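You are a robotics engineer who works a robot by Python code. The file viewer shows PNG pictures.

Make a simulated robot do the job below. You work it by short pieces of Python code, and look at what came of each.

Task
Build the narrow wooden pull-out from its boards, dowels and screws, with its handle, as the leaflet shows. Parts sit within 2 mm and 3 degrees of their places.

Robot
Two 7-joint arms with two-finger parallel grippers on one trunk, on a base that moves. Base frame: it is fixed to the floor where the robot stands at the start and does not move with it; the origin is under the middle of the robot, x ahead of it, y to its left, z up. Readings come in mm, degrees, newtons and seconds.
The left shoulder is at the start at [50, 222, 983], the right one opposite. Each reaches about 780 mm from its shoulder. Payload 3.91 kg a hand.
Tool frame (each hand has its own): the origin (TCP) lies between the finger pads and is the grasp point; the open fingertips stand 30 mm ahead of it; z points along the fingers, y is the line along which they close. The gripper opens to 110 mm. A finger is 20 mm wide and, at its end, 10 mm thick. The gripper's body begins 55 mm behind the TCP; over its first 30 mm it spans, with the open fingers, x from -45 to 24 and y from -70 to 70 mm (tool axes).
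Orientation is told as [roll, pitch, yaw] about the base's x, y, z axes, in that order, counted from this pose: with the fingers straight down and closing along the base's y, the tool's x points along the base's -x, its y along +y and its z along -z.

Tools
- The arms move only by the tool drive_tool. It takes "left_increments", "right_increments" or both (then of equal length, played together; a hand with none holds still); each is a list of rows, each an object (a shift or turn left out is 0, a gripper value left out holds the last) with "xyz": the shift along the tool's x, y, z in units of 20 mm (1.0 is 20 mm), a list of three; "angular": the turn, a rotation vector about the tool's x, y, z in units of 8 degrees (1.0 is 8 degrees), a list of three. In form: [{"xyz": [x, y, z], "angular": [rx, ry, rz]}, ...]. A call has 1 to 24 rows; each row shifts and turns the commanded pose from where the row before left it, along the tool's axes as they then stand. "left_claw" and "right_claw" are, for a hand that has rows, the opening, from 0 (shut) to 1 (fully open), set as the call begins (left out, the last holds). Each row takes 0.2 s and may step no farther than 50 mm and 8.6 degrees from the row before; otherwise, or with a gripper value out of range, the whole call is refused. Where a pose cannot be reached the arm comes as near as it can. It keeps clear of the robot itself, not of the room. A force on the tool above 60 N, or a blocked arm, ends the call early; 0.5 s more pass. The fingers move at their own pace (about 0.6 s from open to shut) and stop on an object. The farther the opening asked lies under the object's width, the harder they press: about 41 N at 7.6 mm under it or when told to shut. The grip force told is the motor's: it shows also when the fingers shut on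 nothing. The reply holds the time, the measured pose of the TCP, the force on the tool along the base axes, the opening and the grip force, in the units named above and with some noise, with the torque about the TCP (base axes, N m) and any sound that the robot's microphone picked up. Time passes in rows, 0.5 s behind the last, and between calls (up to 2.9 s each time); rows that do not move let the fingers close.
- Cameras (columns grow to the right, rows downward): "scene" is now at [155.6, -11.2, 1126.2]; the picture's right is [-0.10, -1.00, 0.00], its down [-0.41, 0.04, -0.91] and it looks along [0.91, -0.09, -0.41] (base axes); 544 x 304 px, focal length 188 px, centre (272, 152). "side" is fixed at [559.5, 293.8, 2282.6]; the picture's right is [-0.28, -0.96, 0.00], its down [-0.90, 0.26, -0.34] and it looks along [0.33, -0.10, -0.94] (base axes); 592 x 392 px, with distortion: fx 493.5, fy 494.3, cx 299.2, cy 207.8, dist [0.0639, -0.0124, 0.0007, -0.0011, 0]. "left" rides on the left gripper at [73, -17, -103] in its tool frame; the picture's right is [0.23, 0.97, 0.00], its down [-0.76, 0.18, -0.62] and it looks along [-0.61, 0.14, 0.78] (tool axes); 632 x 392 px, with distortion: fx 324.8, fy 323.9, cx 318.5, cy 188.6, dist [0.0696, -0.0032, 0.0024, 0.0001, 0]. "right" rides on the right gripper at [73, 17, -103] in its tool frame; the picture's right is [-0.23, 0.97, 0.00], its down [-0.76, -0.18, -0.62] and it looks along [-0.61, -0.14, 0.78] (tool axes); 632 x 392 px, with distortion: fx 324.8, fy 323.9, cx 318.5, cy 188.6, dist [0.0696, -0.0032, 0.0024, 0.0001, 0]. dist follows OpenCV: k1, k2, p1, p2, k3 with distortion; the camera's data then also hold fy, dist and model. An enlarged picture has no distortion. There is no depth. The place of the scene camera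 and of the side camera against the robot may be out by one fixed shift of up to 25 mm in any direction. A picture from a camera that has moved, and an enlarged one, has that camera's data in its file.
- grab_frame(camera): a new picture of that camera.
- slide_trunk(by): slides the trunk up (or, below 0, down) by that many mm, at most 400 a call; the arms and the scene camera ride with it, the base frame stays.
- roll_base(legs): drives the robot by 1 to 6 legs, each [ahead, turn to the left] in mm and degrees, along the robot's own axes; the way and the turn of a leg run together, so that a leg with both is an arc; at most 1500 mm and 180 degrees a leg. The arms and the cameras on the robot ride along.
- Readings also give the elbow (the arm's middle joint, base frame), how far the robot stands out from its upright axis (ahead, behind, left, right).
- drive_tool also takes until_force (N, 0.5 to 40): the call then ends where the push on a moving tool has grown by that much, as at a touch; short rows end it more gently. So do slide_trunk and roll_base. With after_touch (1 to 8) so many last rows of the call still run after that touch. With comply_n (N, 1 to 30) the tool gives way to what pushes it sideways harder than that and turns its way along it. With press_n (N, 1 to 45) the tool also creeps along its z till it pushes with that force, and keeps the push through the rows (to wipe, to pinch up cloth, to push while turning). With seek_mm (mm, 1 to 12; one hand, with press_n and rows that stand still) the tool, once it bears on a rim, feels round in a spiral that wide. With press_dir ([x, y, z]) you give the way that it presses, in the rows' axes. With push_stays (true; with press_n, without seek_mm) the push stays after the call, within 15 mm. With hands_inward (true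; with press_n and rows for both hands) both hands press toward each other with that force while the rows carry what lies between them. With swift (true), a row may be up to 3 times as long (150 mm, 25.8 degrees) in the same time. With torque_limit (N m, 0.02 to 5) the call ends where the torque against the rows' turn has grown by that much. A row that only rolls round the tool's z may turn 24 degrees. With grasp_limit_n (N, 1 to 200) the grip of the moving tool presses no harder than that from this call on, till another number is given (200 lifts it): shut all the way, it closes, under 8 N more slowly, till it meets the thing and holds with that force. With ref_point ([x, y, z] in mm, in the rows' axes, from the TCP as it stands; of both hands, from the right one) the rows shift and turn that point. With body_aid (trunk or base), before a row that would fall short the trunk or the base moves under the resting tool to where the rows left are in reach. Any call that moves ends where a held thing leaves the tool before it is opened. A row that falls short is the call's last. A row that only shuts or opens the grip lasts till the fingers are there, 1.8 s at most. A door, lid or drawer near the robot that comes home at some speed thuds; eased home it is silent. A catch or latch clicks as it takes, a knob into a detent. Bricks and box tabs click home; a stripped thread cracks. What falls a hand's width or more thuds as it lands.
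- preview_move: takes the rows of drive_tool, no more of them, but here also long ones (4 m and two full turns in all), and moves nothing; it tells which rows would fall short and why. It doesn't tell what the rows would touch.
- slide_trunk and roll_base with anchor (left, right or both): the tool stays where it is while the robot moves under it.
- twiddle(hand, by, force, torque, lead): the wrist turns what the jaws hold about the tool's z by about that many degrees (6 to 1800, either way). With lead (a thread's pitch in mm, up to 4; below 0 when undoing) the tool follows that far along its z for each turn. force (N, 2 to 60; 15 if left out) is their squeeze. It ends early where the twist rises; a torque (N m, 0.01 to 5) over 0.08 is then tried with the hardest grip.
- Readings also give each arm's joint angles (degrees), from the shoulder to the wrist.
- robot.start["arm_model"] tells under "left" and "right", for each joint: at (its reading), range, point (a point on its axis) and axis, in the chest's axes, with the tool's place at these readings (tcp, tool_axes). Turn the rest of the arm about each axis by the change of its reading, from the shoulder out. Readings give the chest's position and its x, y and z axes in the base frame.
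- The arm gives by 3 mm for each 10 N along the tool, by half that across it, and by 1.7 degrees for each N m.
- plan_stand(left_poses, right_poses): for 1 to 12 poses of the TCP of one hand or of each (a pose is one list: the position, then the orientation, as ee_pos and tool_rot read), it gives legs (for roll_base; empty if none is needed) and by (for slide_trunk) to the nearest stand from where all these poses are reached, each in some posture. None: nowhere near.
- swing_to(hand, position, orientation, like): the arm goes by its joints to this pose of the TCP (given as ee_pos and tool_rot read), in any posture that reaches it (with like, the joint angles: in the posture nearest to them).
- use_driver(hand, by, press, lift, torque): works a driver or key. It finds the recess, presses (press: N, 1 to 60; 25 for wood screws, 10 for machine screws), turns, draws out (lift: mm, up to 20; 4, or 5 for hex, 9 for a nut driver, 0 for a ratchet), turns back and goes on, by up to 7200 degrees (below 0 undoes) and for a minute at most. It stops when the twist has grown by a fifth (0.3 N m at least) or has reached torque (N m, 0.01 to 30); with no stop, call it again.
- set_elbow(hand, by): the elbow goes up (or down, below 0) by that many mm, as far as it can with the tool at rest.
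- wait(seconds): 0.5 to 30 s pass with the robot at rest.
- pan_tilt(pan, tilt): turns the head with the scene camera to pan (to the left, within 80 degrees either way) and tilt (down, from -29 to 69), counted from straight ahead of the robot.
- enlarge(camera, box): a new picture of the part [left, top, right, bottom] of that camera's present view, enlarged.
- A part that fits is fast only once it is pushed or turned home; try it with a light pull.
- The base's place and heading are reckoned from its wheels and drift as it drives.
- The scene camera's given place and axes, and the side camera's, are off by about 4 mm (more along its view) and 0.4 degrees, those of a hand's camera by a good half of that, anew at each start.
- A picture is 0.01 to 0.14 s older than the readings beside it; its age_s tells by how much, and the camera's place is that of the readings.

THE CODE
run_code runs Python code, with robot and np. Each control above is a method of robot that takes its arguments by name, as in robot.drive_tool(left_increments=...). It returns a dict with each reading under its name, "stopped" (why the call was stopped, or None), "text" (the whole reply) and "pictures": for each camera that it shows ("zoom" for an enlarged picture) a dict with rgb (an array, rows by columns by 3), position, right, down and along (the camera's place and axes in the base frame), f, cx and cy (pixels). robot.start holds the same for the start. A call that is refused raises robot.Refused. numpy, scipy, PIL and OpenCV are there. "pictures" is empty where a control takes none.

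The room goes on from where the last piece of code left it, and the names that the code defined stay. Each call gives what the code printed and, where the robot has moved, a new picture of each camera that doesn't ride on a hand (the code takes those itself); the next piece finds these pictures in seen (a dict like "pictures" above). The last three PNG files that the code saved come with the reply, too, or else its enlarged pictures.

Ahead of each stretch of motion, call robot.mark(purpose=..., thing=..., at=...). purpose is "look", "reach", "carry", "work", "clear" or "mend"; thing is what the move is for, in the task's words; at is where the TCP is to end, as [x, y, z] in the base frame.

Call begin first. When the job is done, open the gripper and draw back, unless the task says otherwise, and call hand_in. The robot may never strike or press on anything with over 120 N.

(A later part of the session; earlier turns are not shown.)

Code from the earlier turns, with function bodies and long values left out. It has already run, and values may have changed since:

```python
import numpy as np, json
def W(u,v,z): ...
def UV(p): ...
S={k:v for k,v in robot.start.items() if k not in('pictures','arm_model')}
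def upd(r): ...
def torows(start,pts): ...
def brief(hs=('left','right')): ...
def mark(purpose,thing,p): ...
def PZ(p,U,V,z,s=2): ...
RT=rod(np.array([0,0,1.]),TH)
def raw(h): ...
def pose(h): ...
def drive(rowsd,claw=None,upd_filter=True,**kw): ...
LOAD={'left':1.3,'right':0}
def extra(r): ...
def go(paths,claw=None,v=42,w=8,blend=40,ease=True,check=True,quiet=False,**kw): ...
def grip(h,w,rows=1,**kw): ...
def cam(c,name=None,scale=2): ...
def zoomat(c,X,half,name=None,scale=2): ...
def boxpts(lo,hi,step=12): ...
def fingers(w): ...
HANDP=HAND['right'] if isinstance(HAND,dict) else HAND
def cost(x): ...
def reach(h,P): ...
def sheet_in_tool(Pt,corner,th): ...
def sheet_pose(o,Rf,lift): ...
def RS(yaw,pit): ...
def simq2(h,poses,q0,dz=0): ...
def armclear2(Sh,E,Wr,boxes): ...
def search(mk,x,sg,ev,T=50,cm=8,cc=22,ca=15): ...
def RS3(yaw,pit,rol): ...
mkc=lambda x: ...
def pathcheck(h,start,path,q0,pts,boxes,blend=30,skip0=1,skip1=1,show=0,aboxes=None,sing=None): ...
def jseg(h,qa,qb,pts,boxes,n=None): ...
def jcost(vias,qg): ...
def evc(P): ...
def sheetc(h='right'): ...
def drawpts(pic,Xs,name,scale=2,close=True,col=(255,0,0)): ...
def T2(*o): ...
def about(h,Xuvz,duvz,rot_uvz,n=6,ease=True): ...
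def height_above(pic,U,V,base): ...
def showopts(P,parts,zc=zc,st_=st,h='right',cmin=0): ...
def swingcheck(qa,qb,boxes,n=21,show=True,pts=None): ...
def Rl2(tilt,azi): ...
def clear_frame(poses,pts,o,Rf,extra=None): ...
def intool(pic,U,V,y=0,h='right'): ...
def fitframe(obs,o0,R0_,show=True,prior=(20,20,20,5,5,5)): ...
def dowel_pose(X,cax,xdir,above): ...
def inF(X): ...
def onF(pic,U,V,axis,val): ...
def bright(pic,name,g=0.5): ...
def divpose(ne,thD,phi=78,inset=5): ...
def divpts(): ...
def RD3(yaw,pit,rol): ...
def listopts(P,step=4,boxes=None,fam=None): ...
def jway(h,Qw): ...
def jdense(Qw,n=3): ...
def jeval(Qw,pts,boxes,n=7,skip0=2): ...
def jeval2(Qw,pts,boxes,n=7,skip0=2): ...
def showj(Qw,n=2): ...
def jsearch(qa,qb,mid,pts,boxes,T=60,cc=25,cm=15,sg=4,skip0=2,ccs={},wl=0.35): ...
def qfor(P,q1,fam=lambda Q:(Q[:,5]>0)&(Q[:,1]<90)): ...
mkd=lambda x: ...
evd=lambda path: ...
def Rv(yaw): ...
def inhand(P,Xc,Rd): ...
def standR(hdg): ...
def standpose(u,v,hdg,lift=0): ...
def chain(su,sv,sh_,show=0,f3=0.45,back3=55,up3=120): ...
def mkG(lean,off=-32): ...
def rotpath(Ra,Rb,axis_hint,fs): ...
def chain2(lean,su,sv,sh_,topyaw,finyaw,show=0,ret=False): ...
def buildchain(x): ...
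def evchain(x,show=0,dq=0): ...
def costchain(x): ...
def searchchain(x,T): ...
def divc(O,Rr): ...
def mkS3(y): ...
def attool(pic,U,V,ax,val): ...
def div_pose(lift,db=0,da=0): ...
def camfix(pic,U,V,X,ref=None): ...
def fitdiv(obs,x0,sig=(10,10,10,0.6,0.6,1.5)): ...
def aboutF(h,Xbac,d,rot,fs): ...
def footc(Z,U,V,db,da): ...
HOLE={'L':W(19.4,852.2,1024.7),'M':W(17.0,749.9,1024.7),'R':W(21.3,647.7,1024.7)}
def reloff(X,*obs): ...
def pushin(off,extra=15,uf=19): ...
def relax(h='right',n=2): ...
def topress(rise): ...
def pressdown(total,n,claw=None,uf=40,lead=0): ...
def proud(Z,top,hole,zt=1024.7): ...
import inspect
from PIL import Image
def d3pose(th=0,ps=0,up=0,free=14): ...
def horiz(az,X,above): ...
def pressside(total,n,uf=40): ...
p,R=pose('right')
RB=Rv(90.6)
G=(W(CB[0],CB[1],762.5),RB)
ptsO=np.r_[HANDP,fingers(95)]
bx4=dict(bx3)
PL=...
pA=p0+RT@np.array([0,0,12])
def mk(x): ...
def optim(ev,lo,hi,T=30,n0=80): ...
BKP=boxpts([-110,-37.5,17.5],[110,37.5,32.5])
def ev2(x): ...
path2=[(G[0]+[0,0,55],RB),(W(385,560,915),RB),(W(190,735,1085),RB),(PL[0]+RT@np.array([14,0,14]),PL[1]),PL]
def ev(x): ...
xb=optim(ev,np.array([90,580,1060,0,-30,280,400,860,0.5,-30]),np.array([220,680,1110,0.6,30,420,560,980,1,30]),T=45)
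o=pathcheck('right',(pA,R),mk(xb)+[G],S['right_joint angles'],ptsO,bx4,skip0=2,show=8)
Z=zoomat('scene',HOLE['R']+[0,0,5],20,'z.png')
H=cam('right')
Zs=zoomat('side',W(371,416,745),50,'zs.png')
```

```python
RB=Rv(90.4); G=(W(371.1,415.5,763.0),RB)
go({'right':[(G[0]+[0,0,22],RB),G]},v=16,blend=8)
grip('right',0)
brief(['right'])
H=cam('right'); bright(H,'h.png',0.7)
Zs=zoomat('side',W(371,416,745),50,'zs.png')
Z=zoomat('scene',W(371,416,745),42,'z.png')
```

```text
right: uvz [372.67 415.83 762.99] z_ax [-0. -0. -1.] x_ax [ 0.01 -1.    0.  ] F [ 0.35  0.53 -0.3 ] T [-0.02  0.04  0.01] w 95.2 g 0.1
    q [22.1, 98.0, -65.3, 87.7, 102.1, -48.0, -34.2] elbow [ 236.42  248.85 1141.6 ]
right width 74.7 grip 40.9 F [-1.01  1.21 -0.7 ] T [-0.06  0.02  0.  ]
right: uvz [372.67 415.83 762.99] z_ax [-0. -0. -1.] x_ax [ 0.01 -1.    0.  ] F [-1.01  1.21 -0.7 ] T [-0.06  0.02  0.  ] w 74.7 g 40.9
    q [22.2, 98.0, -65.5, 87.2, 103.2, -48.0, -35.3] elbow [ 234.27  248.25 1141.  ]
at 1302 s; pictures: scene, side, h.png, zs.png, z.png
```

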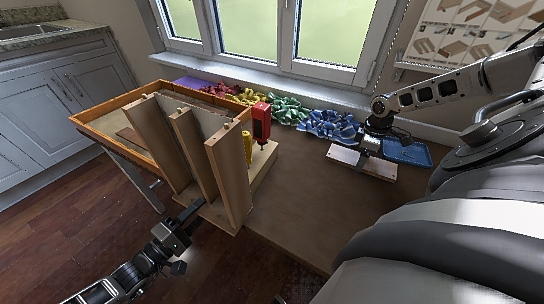

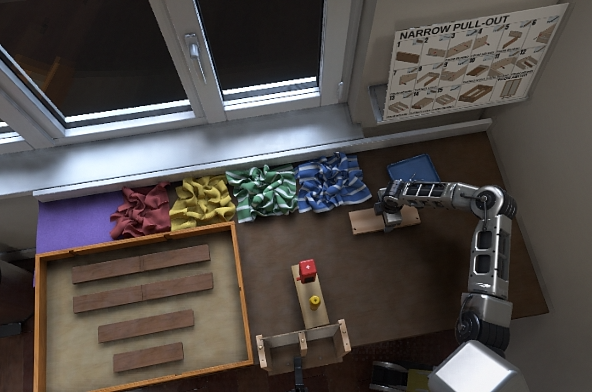

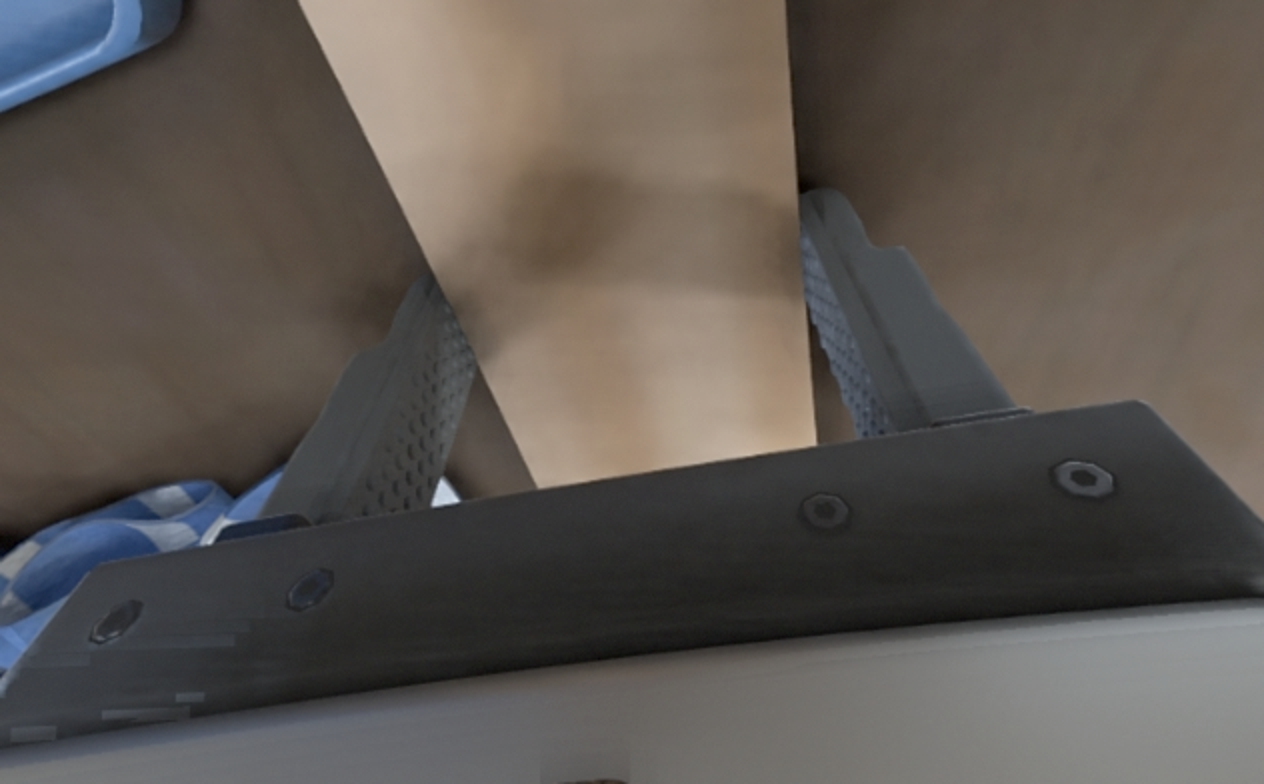

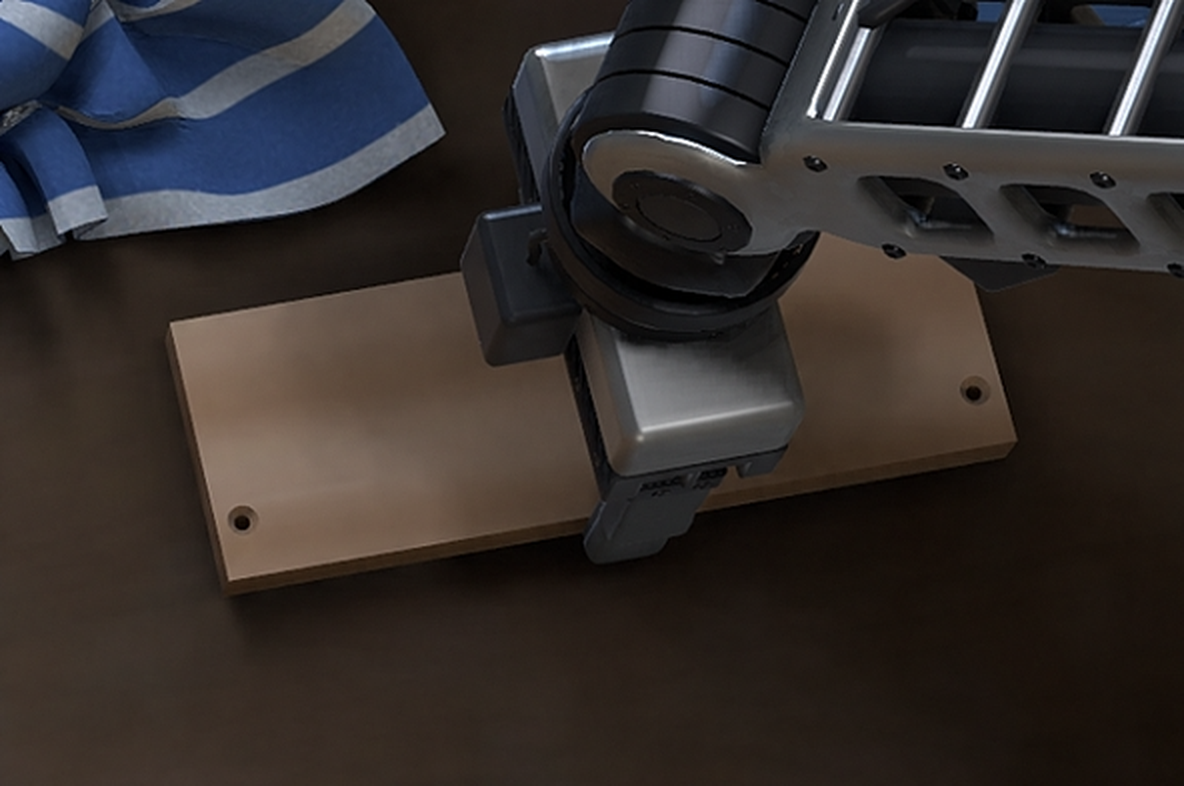

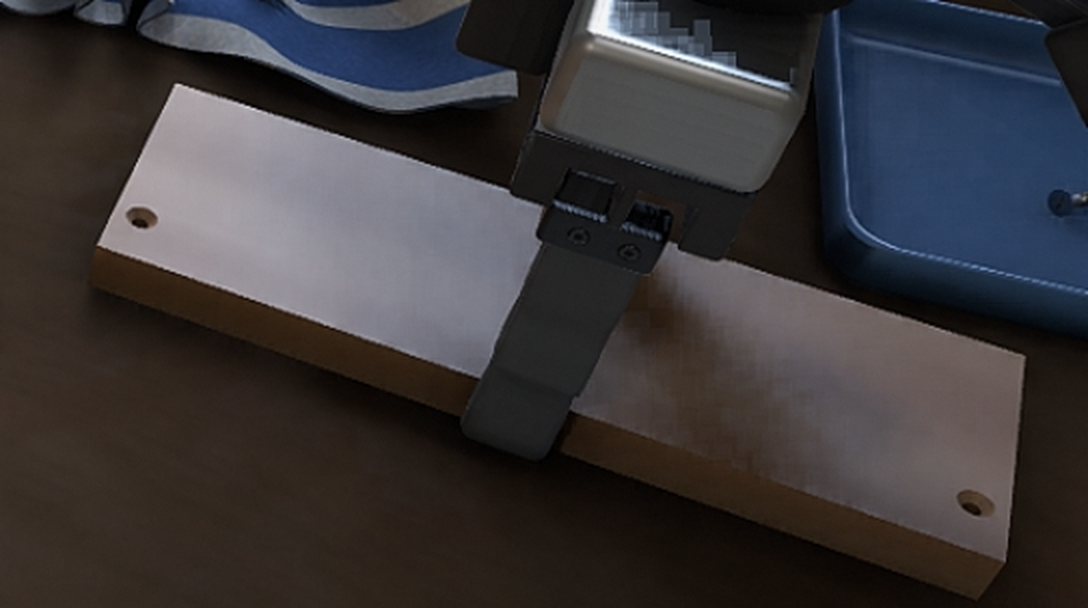

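```python
p,R=pose('right')
PL=(W(11.2,749.3,1072),Rv(90.3))
ptsB=np.r_[HANDP,fingers(75),boxpts([-110,-37.5,18],[110,37.5,33])]
def mk2(x): return [(p+[0,0,55],R),(W(*x[0:3]),R),(W(*x[3:6]),PL[1]),(PL[0]+RT@np.array([14,0,12]),PL[1]),PL]
def ev(x):
    o=pathcheck('right',(p,R),mk2(x),S['right_joint angles'],ptsB,{k:b for k,b in bx4.items() if k not in('sh','sL','sR')},skip0=3); j=np.abs(np.diff(o[4],axis=0)).max()
    return min(o[0],o[1]-15,o[2]-15,10)-0.3*max(0,len(o[4])-33)-0.3*max(0,j-16),o
xb=optim(ev,np.array([340,480,880,150,680,1080]),np.array([440,640,980,260,800,1100]),T=20,n0=40)
o=pathcheck('right',(p,R),mk2(xb),S['right_joint angles'],ptsB,bx4,skip0=3,show=10)
if o[0]>4:
    mark('carry','back',PL[0]+[0,0,-14])
    go({'right':mk2(xb)},v=36,blend=30)
    Zs=zoomat('side',W(12,750,1040),62,'zs.png')
    Z=zoomat('scene',W(12,730,1035),56); bright(Z,'z.png',0.6)
```

```text
[np.float64(7.6), np.float64(7.6), np.float64(7.6)] [ 389.76  620.    949.23  150.    706.8  1080.91]
   [373. 416. 785.] [ 23. 101. -64.  90. 103. -50. -34.] E [ 234.  241. 1157.] 46
   [377. 466. 850.] [ 26. 100. -51.  91.  99. -66. -29.] E [ 235.  243. 1156.] 47
   [381. 521. 885.] [ 32.  89. -38.  86.  90. -83. -25.] E [ 246.  269. 1110.] 32
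   [388. 594. 933.] [  51.   70.  -34.   74.   72. -104.  -25.] E [ 252.  348. 1058.] 11
   [356. 632. 968.] [  66.   67.  -48.   76.   76. -107.  -18.] E [ 255.  374. 1077.] 8
   [ 283.  659. 1008.] [  85.   67.  -69.   87.   87. -107.   -2.] E [ 257.  384. 1114.] 8
   [ 228.  679. 1038.] [  98.   63.  -80.   92.   95. -107.    9.] E [ 253.  404. 1143.] 8
   [ 154.  705. 1076.] [ 109.   54.  -88.   94.  103. -106.   21.] E [ 237.  443. 1181.] 9
   [  92.  726. 1082.] [ 110.   45.  -88.   95.  106. -105.   31.] E [ 219.  480. 1193.] 10
   [  11.  749. 1072.] [ 109.   34.  -88.   95.  107. -101.   42.] E [ 187.  528. 1201.] 14
{'red': 26, 'sL': 23, 'sR': 23, 'sh': 17, 'cloths': 33} arm 128 margin 8 n 33
right: uvz [  11.92  749.61 1074.02] z_ax [-0.  0. -1.] x_ax [ 0.01 -1.   -0.  ] F [-0.15  0.59 -2.  ] T [ 0.02 -0.03  0.  ] w 74.7 g 41.0
    q [107.0, 34.1, -85.5, 95.2, 105.5, -102.2, 42.0] elbow [ 185.31  530.3  1194.5 ]
at 1308 s; pictures: scene, side, zs.png, z.png
```

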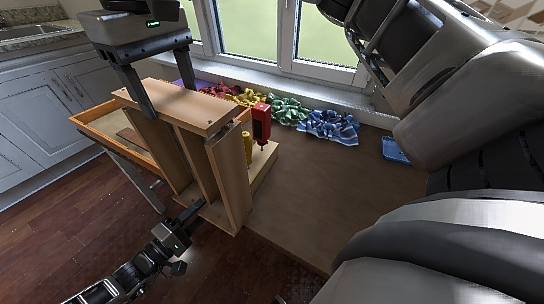

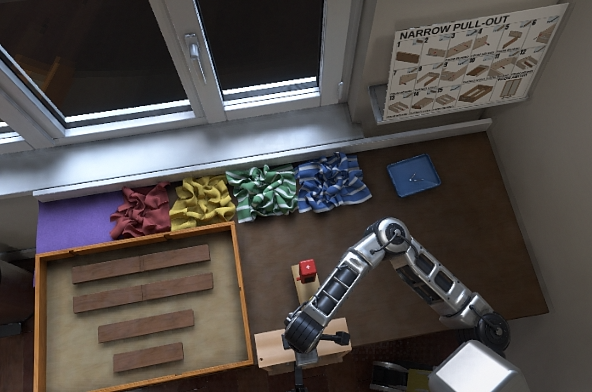

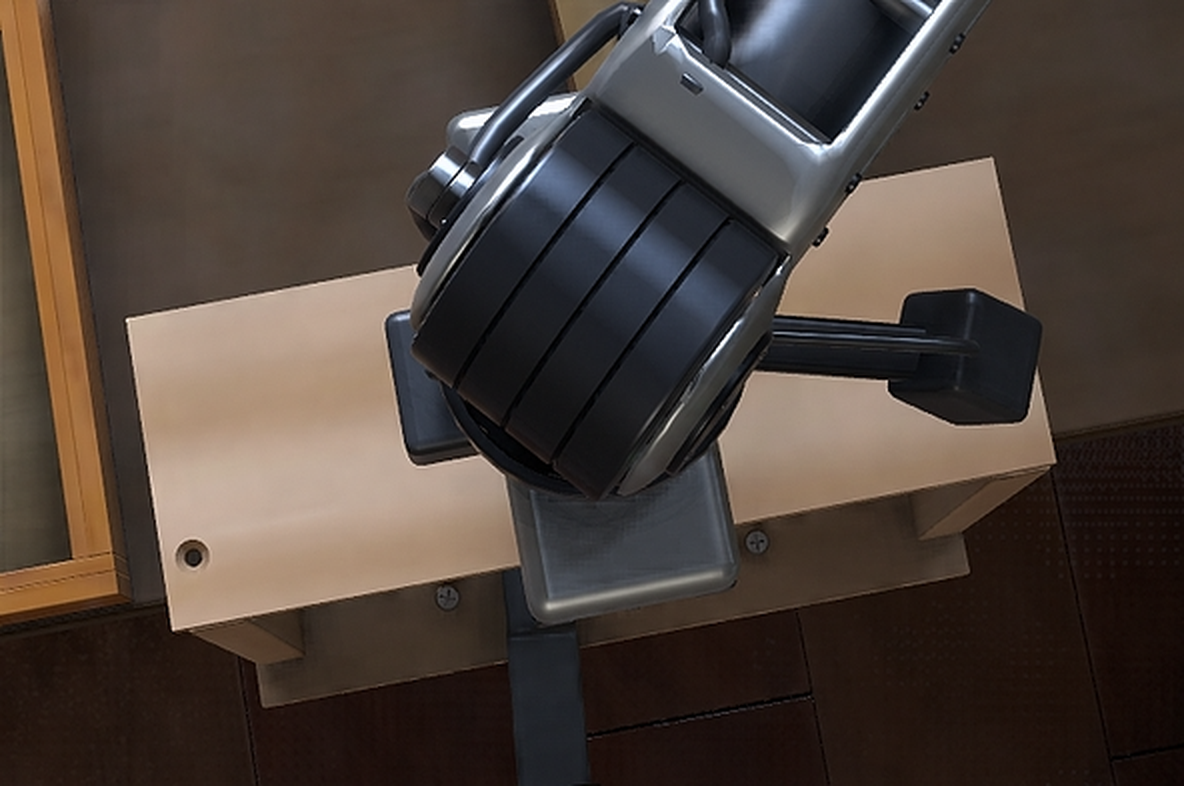

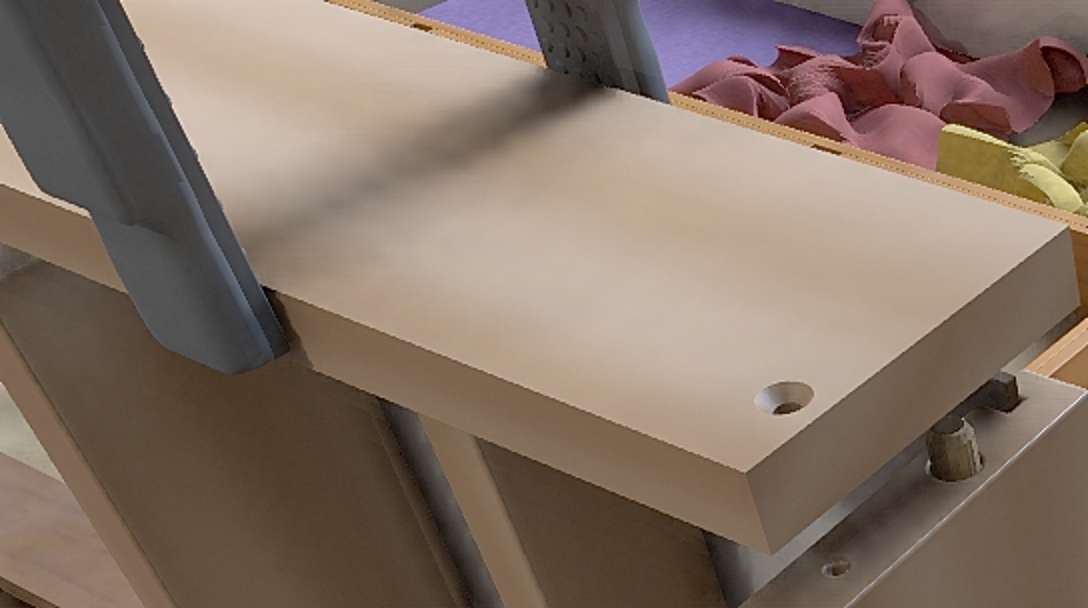

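```python
def tile(pics,name,g=0.6):
    ims=[Image.fromarray((255*(q['rgb']/255.)**g).astype(np.uint8)) for q in pics]
    w=max(i.width for i in ims); h=max(i.height for i in ims); T=Image.new('RGB',(2*w,h*((len(ims)+1)//2)))
    for k,i in enumerate(ims): T.paste(i,((k%2)*w,(k//2)*h))
    T.save(name); print(w,h)
Sa=zoomat('scene',W(-22,642,1038),36); Sb=zoomat('scene',W(45,642,1038),30); Sc=zoomat('scene',W(-22,857,1038),26); Sd=zoomat('scene',W(48,857,1050),20)
tile([Sa,Sb,Sc,Sd],'sc.png')
Ua=zoomat('side',W(-22,645,1038),12); Ub=zoomat('side',W(45,642,1050),12); Uc=zoomat('side',W(-20,855,1038),12); Ud=zoomat('side',W(48,857,1050),12)
tile([Ua,Ub,Uc,Ud],'sd.png')
```

```text
544 304
592 393
at 1311 s; pictures: sc.png, sd.png
```

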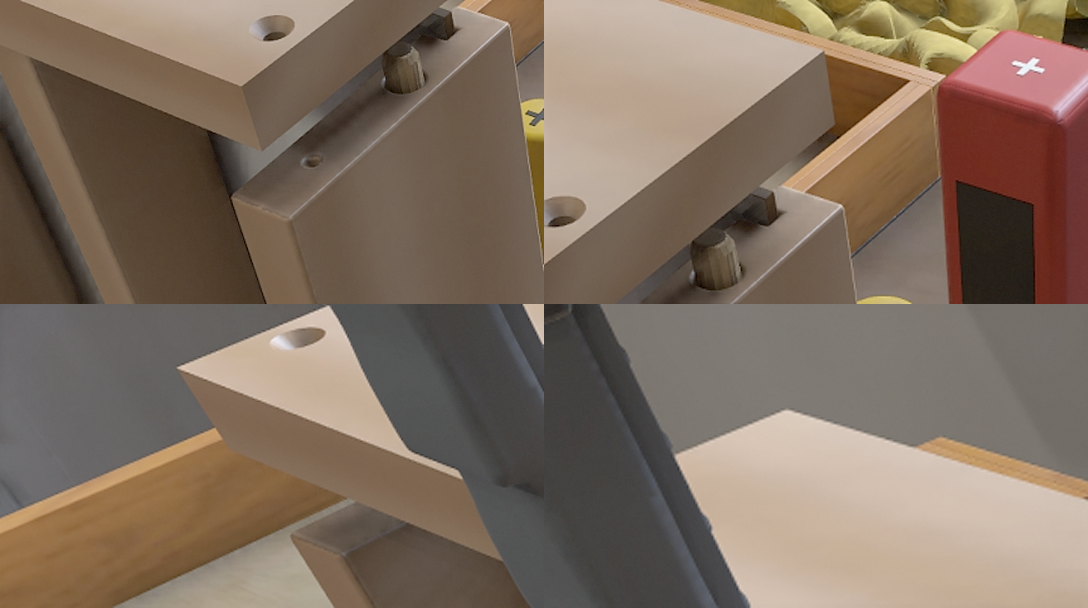

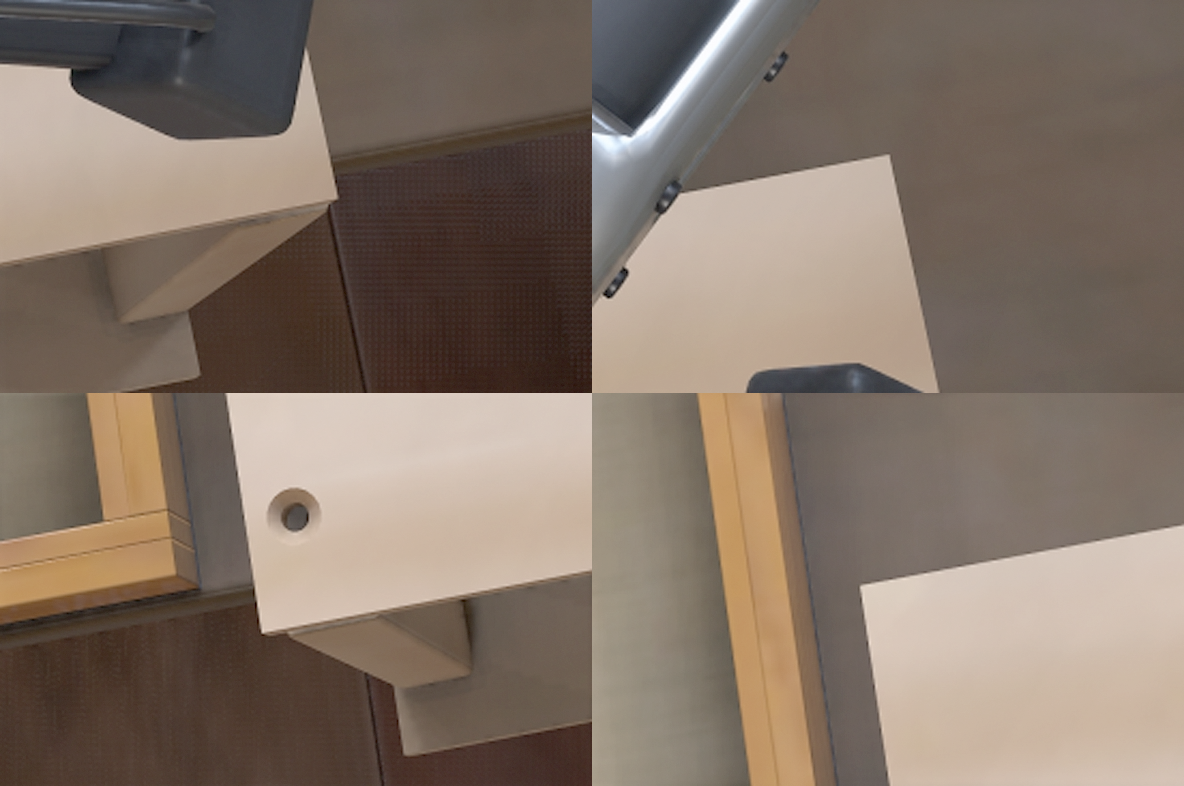

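```python
d2=lambda a:(a[0]*2,a[1]*2)
oR,e1=reloff(W(-25,640,1024.7),(Sa,d2((243,86)),d2((291,221))),(Ua,d2((337,199)),d2((329.5,206.5))))
oL,e2=reloff(W(-27,860,1024.7),(Sc,d2((177,64)),d2((288,230))),(Uc,d2((261,240)),d2((287,241))))
print('right',oR,e1,'left',oL,e2)
C=[T2((Sa,486,172),(Ua,674,398)),T2((Sb,562,100),(Ub,596,310)),T2((Sc,354,128),(Uc,522,480)),T2((Sd,488,210),(Ud,538,384))]
for c in C: print(c)
print('side corners',T2((Sa,582,442),(Ua,659,413)),T2((Sc,576,460),(Uc,574,482)))
zz=T2((Sa,582,442),(Ua,659,413))[0][2]
print('right side ends in scene',PZ(Sa,582,442,zz),PZ(Sa,1021,48,zz),PZ(Sb,601,408,zz))
zb=C[0][0][2]
print('back right end in scene',PZ(Sa,486,172,zb),PZ(Sb,562,100,zb),PZ(Sa,520,302,zb-15),PZ(Sb,580,254,zb-15))
```

```text
right [-0.31  2.07 31.67] [0.32, 0.32] left [-0.37  1.86 31.09] [0.22, 0.22]
(array([ -24.44,  640.86, 1055.54]), [0.24, 0.24])
(array([  50.52,  641.23, 1056.14]), [0.14, 0.14])
(array([ -26.22,  860.22, 1055.39]), [0.01, 0.01])
(array([  48.75,  860.59, 1055.98]), [0.15, 0.15])
side corners (array([ -24.13,  638.78, 1023.86]), [0.56, 0.56]) (array([ -25.85,  858.36, 1024.37]), [0.22, 0.22])
right side ends in scene [ -24.64  639.03 1023.86] [  49.48  640.93 1023.86] [  50.11  641.43 1023.86]
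back right end in scene [ -24.66  640.96 1055.54] [  51.21  641.99 1055.54] [ -24.9   641.46 1040.54] [  50.24  641.52 1040.54]
at 1311 s; pictures: none, as the robot has not moved
```

```python
Se=zoomat('scene',W(8,646,1032),30); bright(Se,'z.png',0.6)
print('pilot',PZ(Sa,624,322,zz),'dowel',PZ(Sa,810,160,zz),PZ(Sb,(718-544)*2,272*2,zz),'csk',PZ(Sa,544,56,zb+0.1))
```

```text
pilot [  -9.    647.61 1023.86] dowel [  21.4   648.42 1023.86] [  21.77  648.75 1023.86] csk [  -8.82  648.71 1055.64]
at 1313 s; pictures: z.png
```

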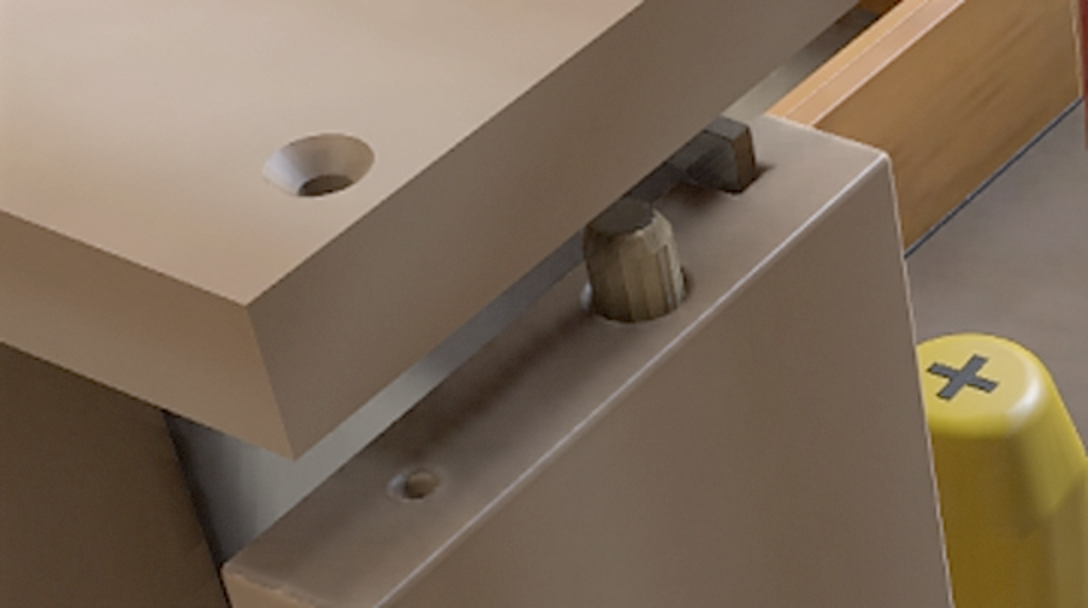

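```python
LOAD['right']=1.7
p,R=pose('right'); z0=raw('right')[0][2]; ZB=z0-16.4  # TCP height with the back home
d=RT@np.array([0.1,-1.1,0])
pts=[(p+d*0.6+[0,0,-3],R),(p+d+[0,0,-6],R)]+[(p+d+[0,0,-6-1.6*k],R) for k in range(1,10)]
mark('work','back',p+d+[0,0,-16.4])
r=drive({'right':torows((p,R),pts)},until_force=16); brief(); print('gap',raw('right')[0][2]-ZB)
Z=zoomat('scene',W(0,700,1035),60); bright(Z,'z.png',0.6)
Sc=zoomat('scene',W(-22,857,1030),20); bright(Sc,'z2.png',0.6)
```

```text
STOPPED stopped in row 11 (right hand): the force on the tool changed by as much as was asked; the
left: uvz [-32.18 771.04 718.52] z_ax [ 1.   -0.09  0.01] x_ax [-0.09 -1.   -0.  ] F [-0.54 -0.65  1.  ] T [ 0.01  0.03 -0.04] w 50.4 g 40.8
    q [49.0, 12.3, -108.8, 54.3, -136.4, -45.1, -73.9] elbow [-422.4   730.88  920.2 ]
right: uvz [  11.91  748.48 1062.08] z_ax [-0.    0.01 -1.  ] x_ax [ 0.01 -1.   -0.01] F [-0.27  2.99 -1.7 ] T [-0.03  0.09  0.02] w 74.7 g 41.4
    q [105.6, 35.0, -85.6, 96.9, 104.4, -101.0, 42.8] elbow [ 190.97  528.8  1187.9 ]
gap 5.100000000000136
at 1316 s; pictures: scene, side, z.png, z2.png
```

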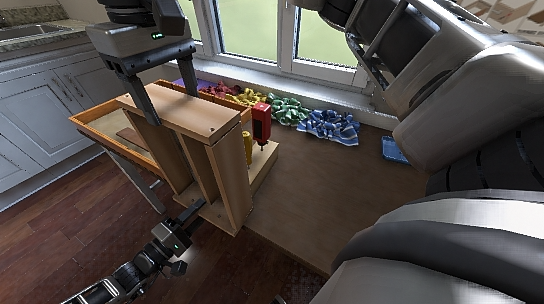

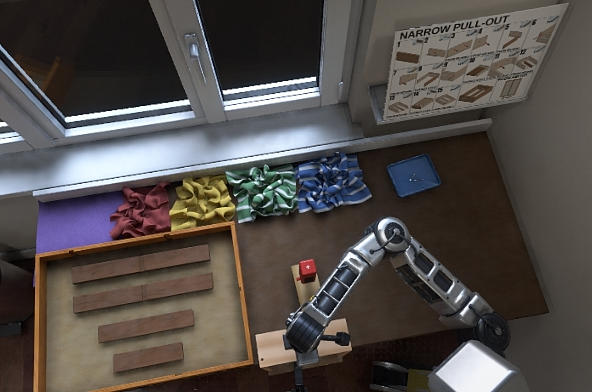

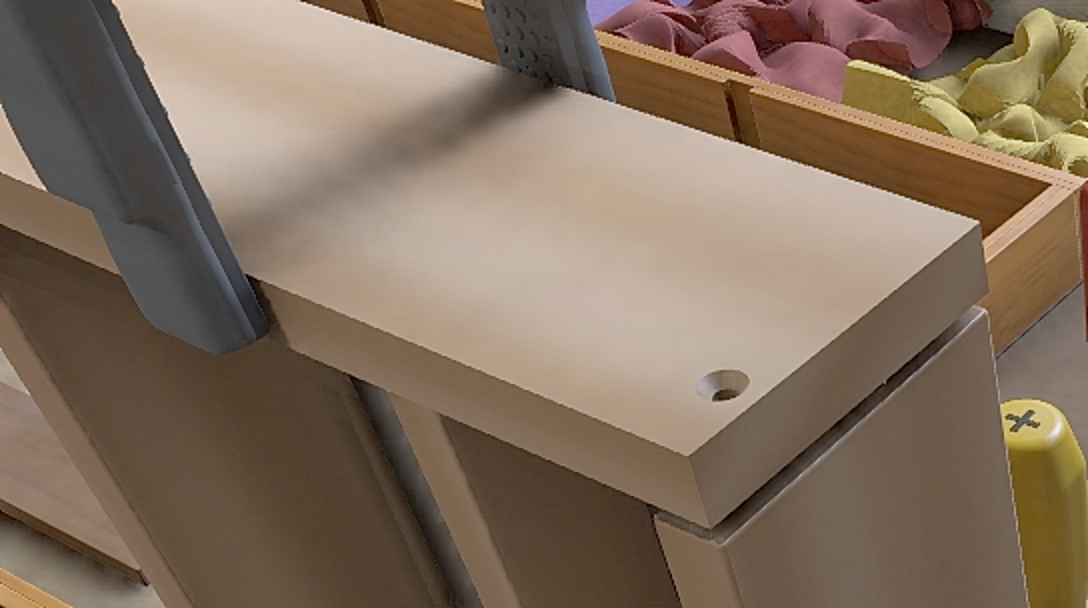

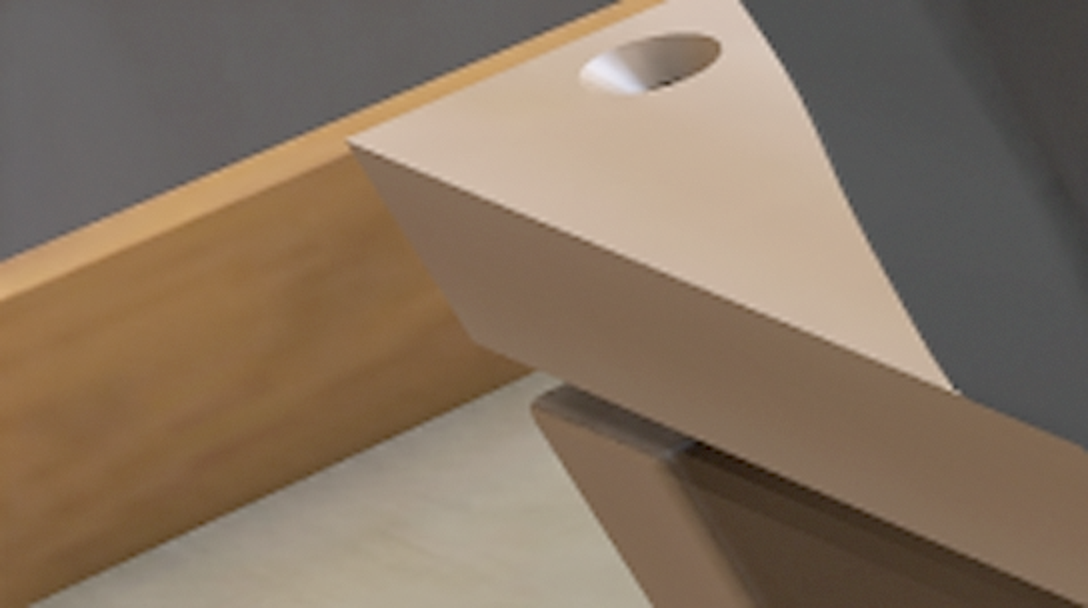

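```python
p,R=pose('right')
pts=[(p+RT@np.array([0,0.5*min(1,k/2),-1.9*k]),R) for k in range(1,9)]
r=drive({'right':torows((p,R),pts)},until_force=34); brief(); print('gap',raw('right')[0][2]-ZB)
Z=zoomat('scene',W(0,700,1035),60); bright(Z,'z.png',0.6)
Sc=zoomat('scene',W(-22,857,1030),20); bright(Sc,'z2.png',0.6)
```

```text
left: uvz [-32.18 771.04 718.52] z_ax [ 1.   -0.09  0.01] x_ax [-0.09 -1.   -0.  ] F [ 2.56  2.84 -1.1 ] T [-0.06  0.   -0.1 ] w 50.4 g 40.9
    q [48.9, 12.0, -108.9, 53.7, -136.5, -45.5, -73.7] elbow [-419.34  731.46  920.4 ]
right: uvz [  11.91  748.98 1046.88] z_ax [-0.    0.01 -1.  ] x_ax [ 0.01 -1.   -0.01] F [ 2.62  1.04 24.6 ] T [-0.15 -0.02 -0.02] w 74.7 g 41.0
    q [105.1, 35.2, -85.4, 97.5, 103.6, -100.5, 43.1] elbow [ 192.51  526.13 1187.  ]
gap 3.5000000000002274
at 1320 s; pictures: scene, side, z.png, z2.png
```

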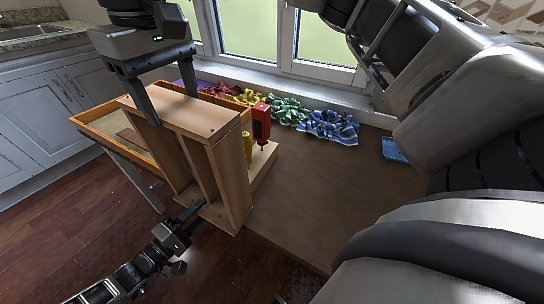

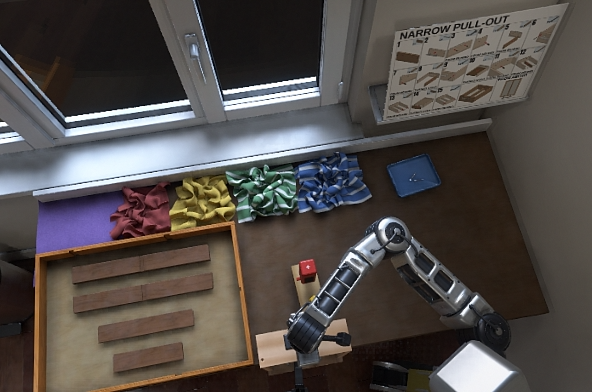

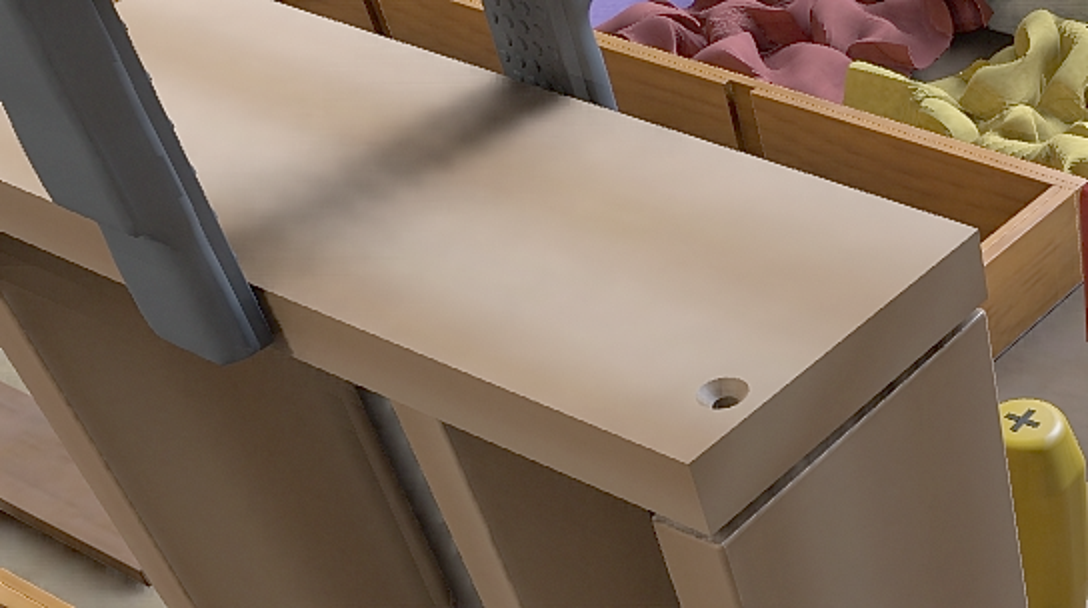

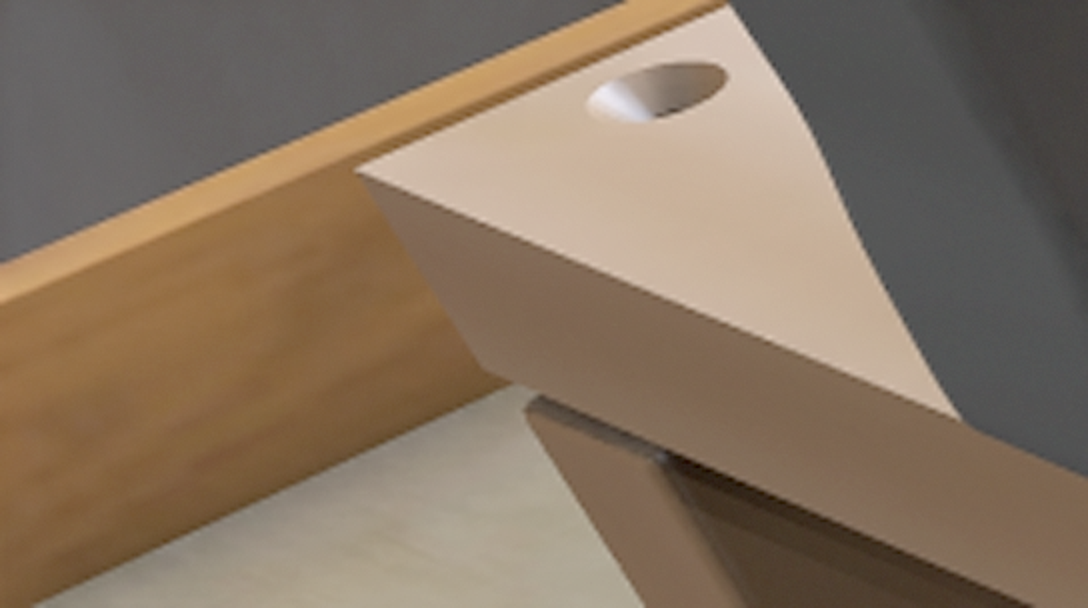

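```python
relax(); LOAD['right']=0; print(S['right_ft_force'])
p,R=pose('right')
r=drive({'right':[{}]+torows((p,R),[(p+[0,0,5],R),(p+[0,0,13],R),(p+[0,0,18],R)])},{'right':84}); print(S['right_grip_width'],UV(raw('right')[0]))
p,R=pose('right')
r=drive({'right':torows((p,R),[(p+RT@np.array([7*k/3,0,0]),R) for k in (1,2,3)])},{'right':0}); print(S['right_grip_width'],UV(raw('right')[0]))
r=pressdown(26,10)
Z=zoomat('scene',W(0,700,1035),60); bright(Z,'z.png',0.6)
Sc=zoomat('scene',W(-22,857,1030),20); bright(Sc,'z2.png',0.6)
```

```text
[-0.1, 1.2, -1.7]
84.5 [  11.94  746.64 1077.3 ]
0.0 [  17.59  746.35 1076.3 ]
F [-0.1 -2.4 37.7] tip z 1041.3 [  17.8  746.9 1071.3] w 0.0 left F [ 2.6  2.4 -3.8]
at 1328 s; pictures: scene, side, z.png, z2.png
```

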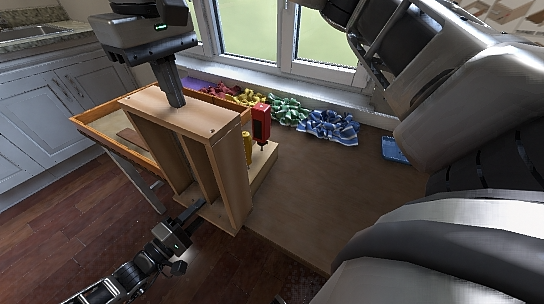

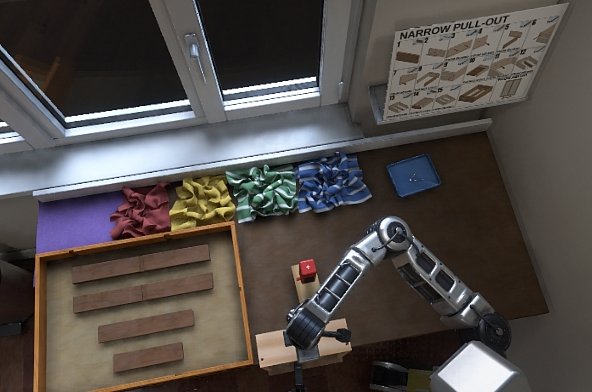

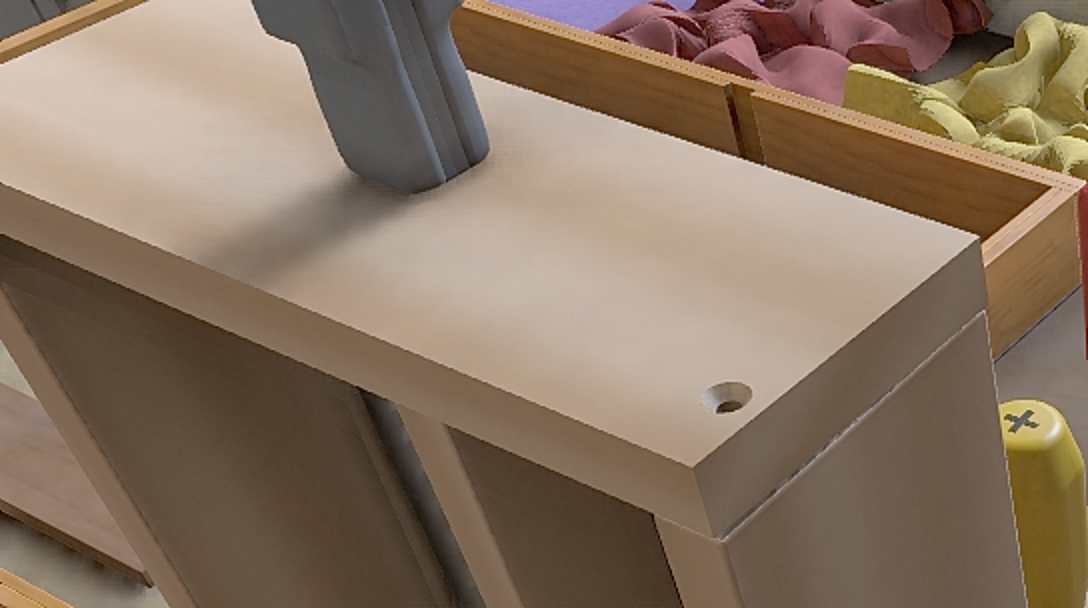

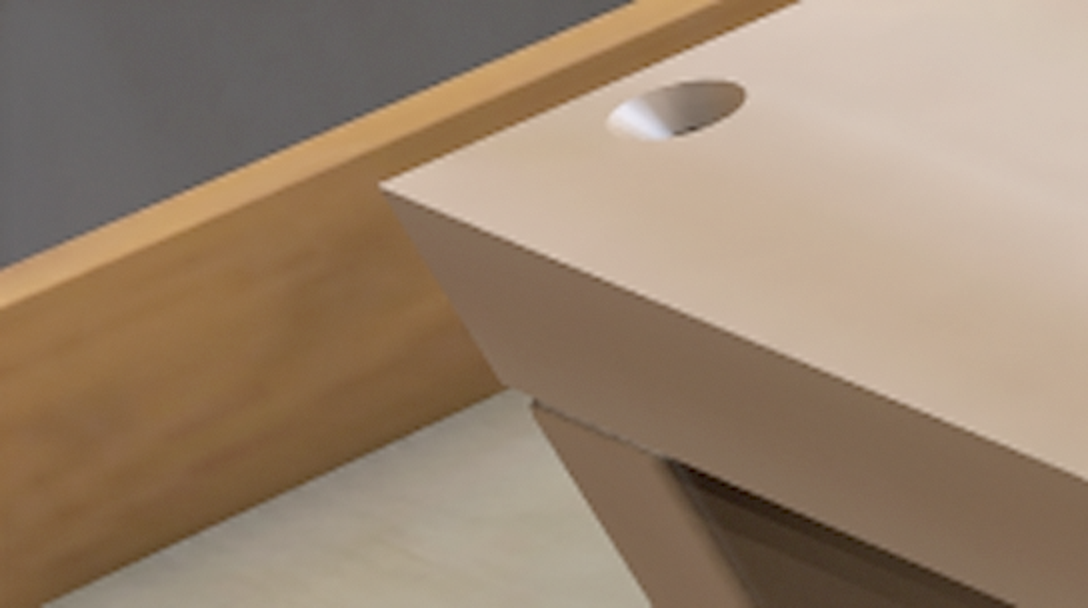

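```python
r=pressdown(8.5,5,uf=None)
Z=zoomat('scene',W(10,642,1028),30); bright(Z,'z.png',0.6)
Sc=zoomat('scene',W(-22,857,1030),20); bright(Sc,'z2.png',0.6)
print(r['text'][-300:])
```

```text
F [ 3.  -1.7 52.9] tip z 1040.2 [  18.   746.5 1070.2] w 0.0 left F [ 3.5  3.6 -5.4]
.0, -210.0]
trunk travel left (down, up): [-362.0, 121.0]
robot x, y, heading: [357.1, -79.3, 64.0]
stands out: [485.0, 293.0, 338.0, 442.0]
chest position: [354.7, -78.8, 1120.3]
chest axes: [[0.4374, 0.8992, 0.003], [-0.8992, 0.4374, -0.0006], [-0.0019, -0.0025, 1.0]]
head pan, tilt: [-39.9, 43.9]
at 1332 s; pictures: scene, side, z.png, z2.png
```

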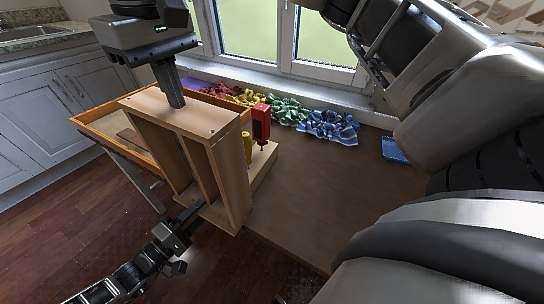

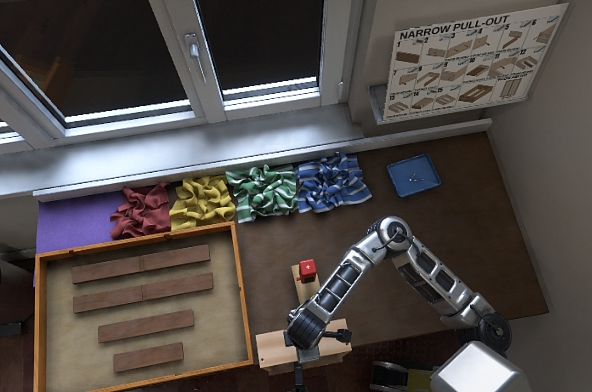

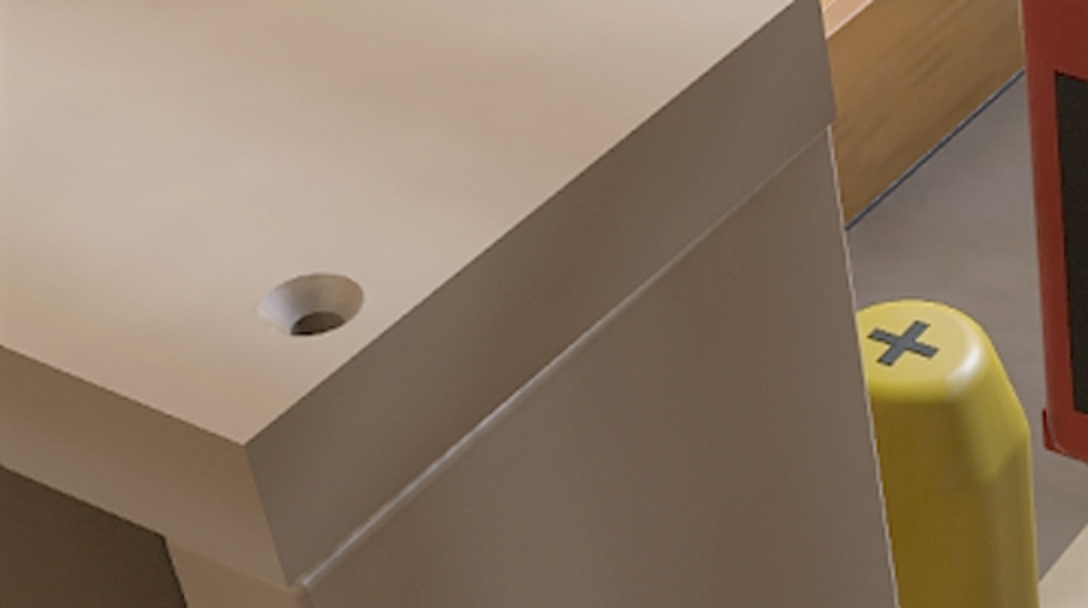

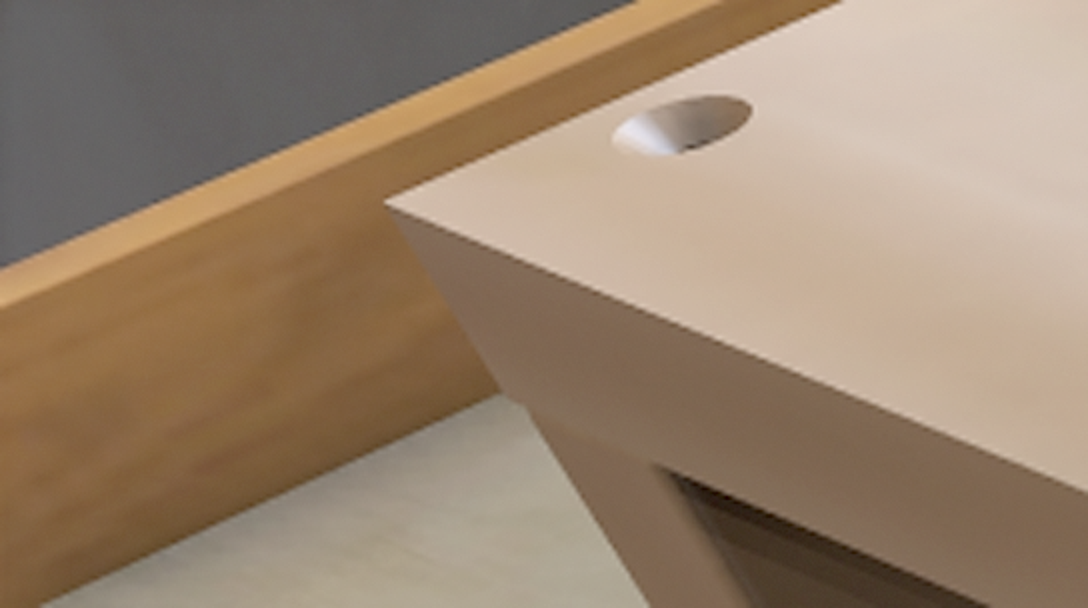

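```python
Zs=zoomat('side',W(495,275,737),14,'zs.png')
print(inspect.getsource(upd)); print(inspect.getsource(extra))
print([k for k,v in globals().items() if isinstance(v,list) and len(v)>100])
```

```text
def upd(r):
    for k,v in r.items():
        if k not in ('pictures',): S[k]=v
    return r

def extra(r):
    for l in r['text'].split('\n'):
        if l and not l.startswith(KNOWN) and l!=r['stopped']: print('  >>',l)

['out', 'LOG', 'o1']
at 1334 s; pictures: zs.png
```

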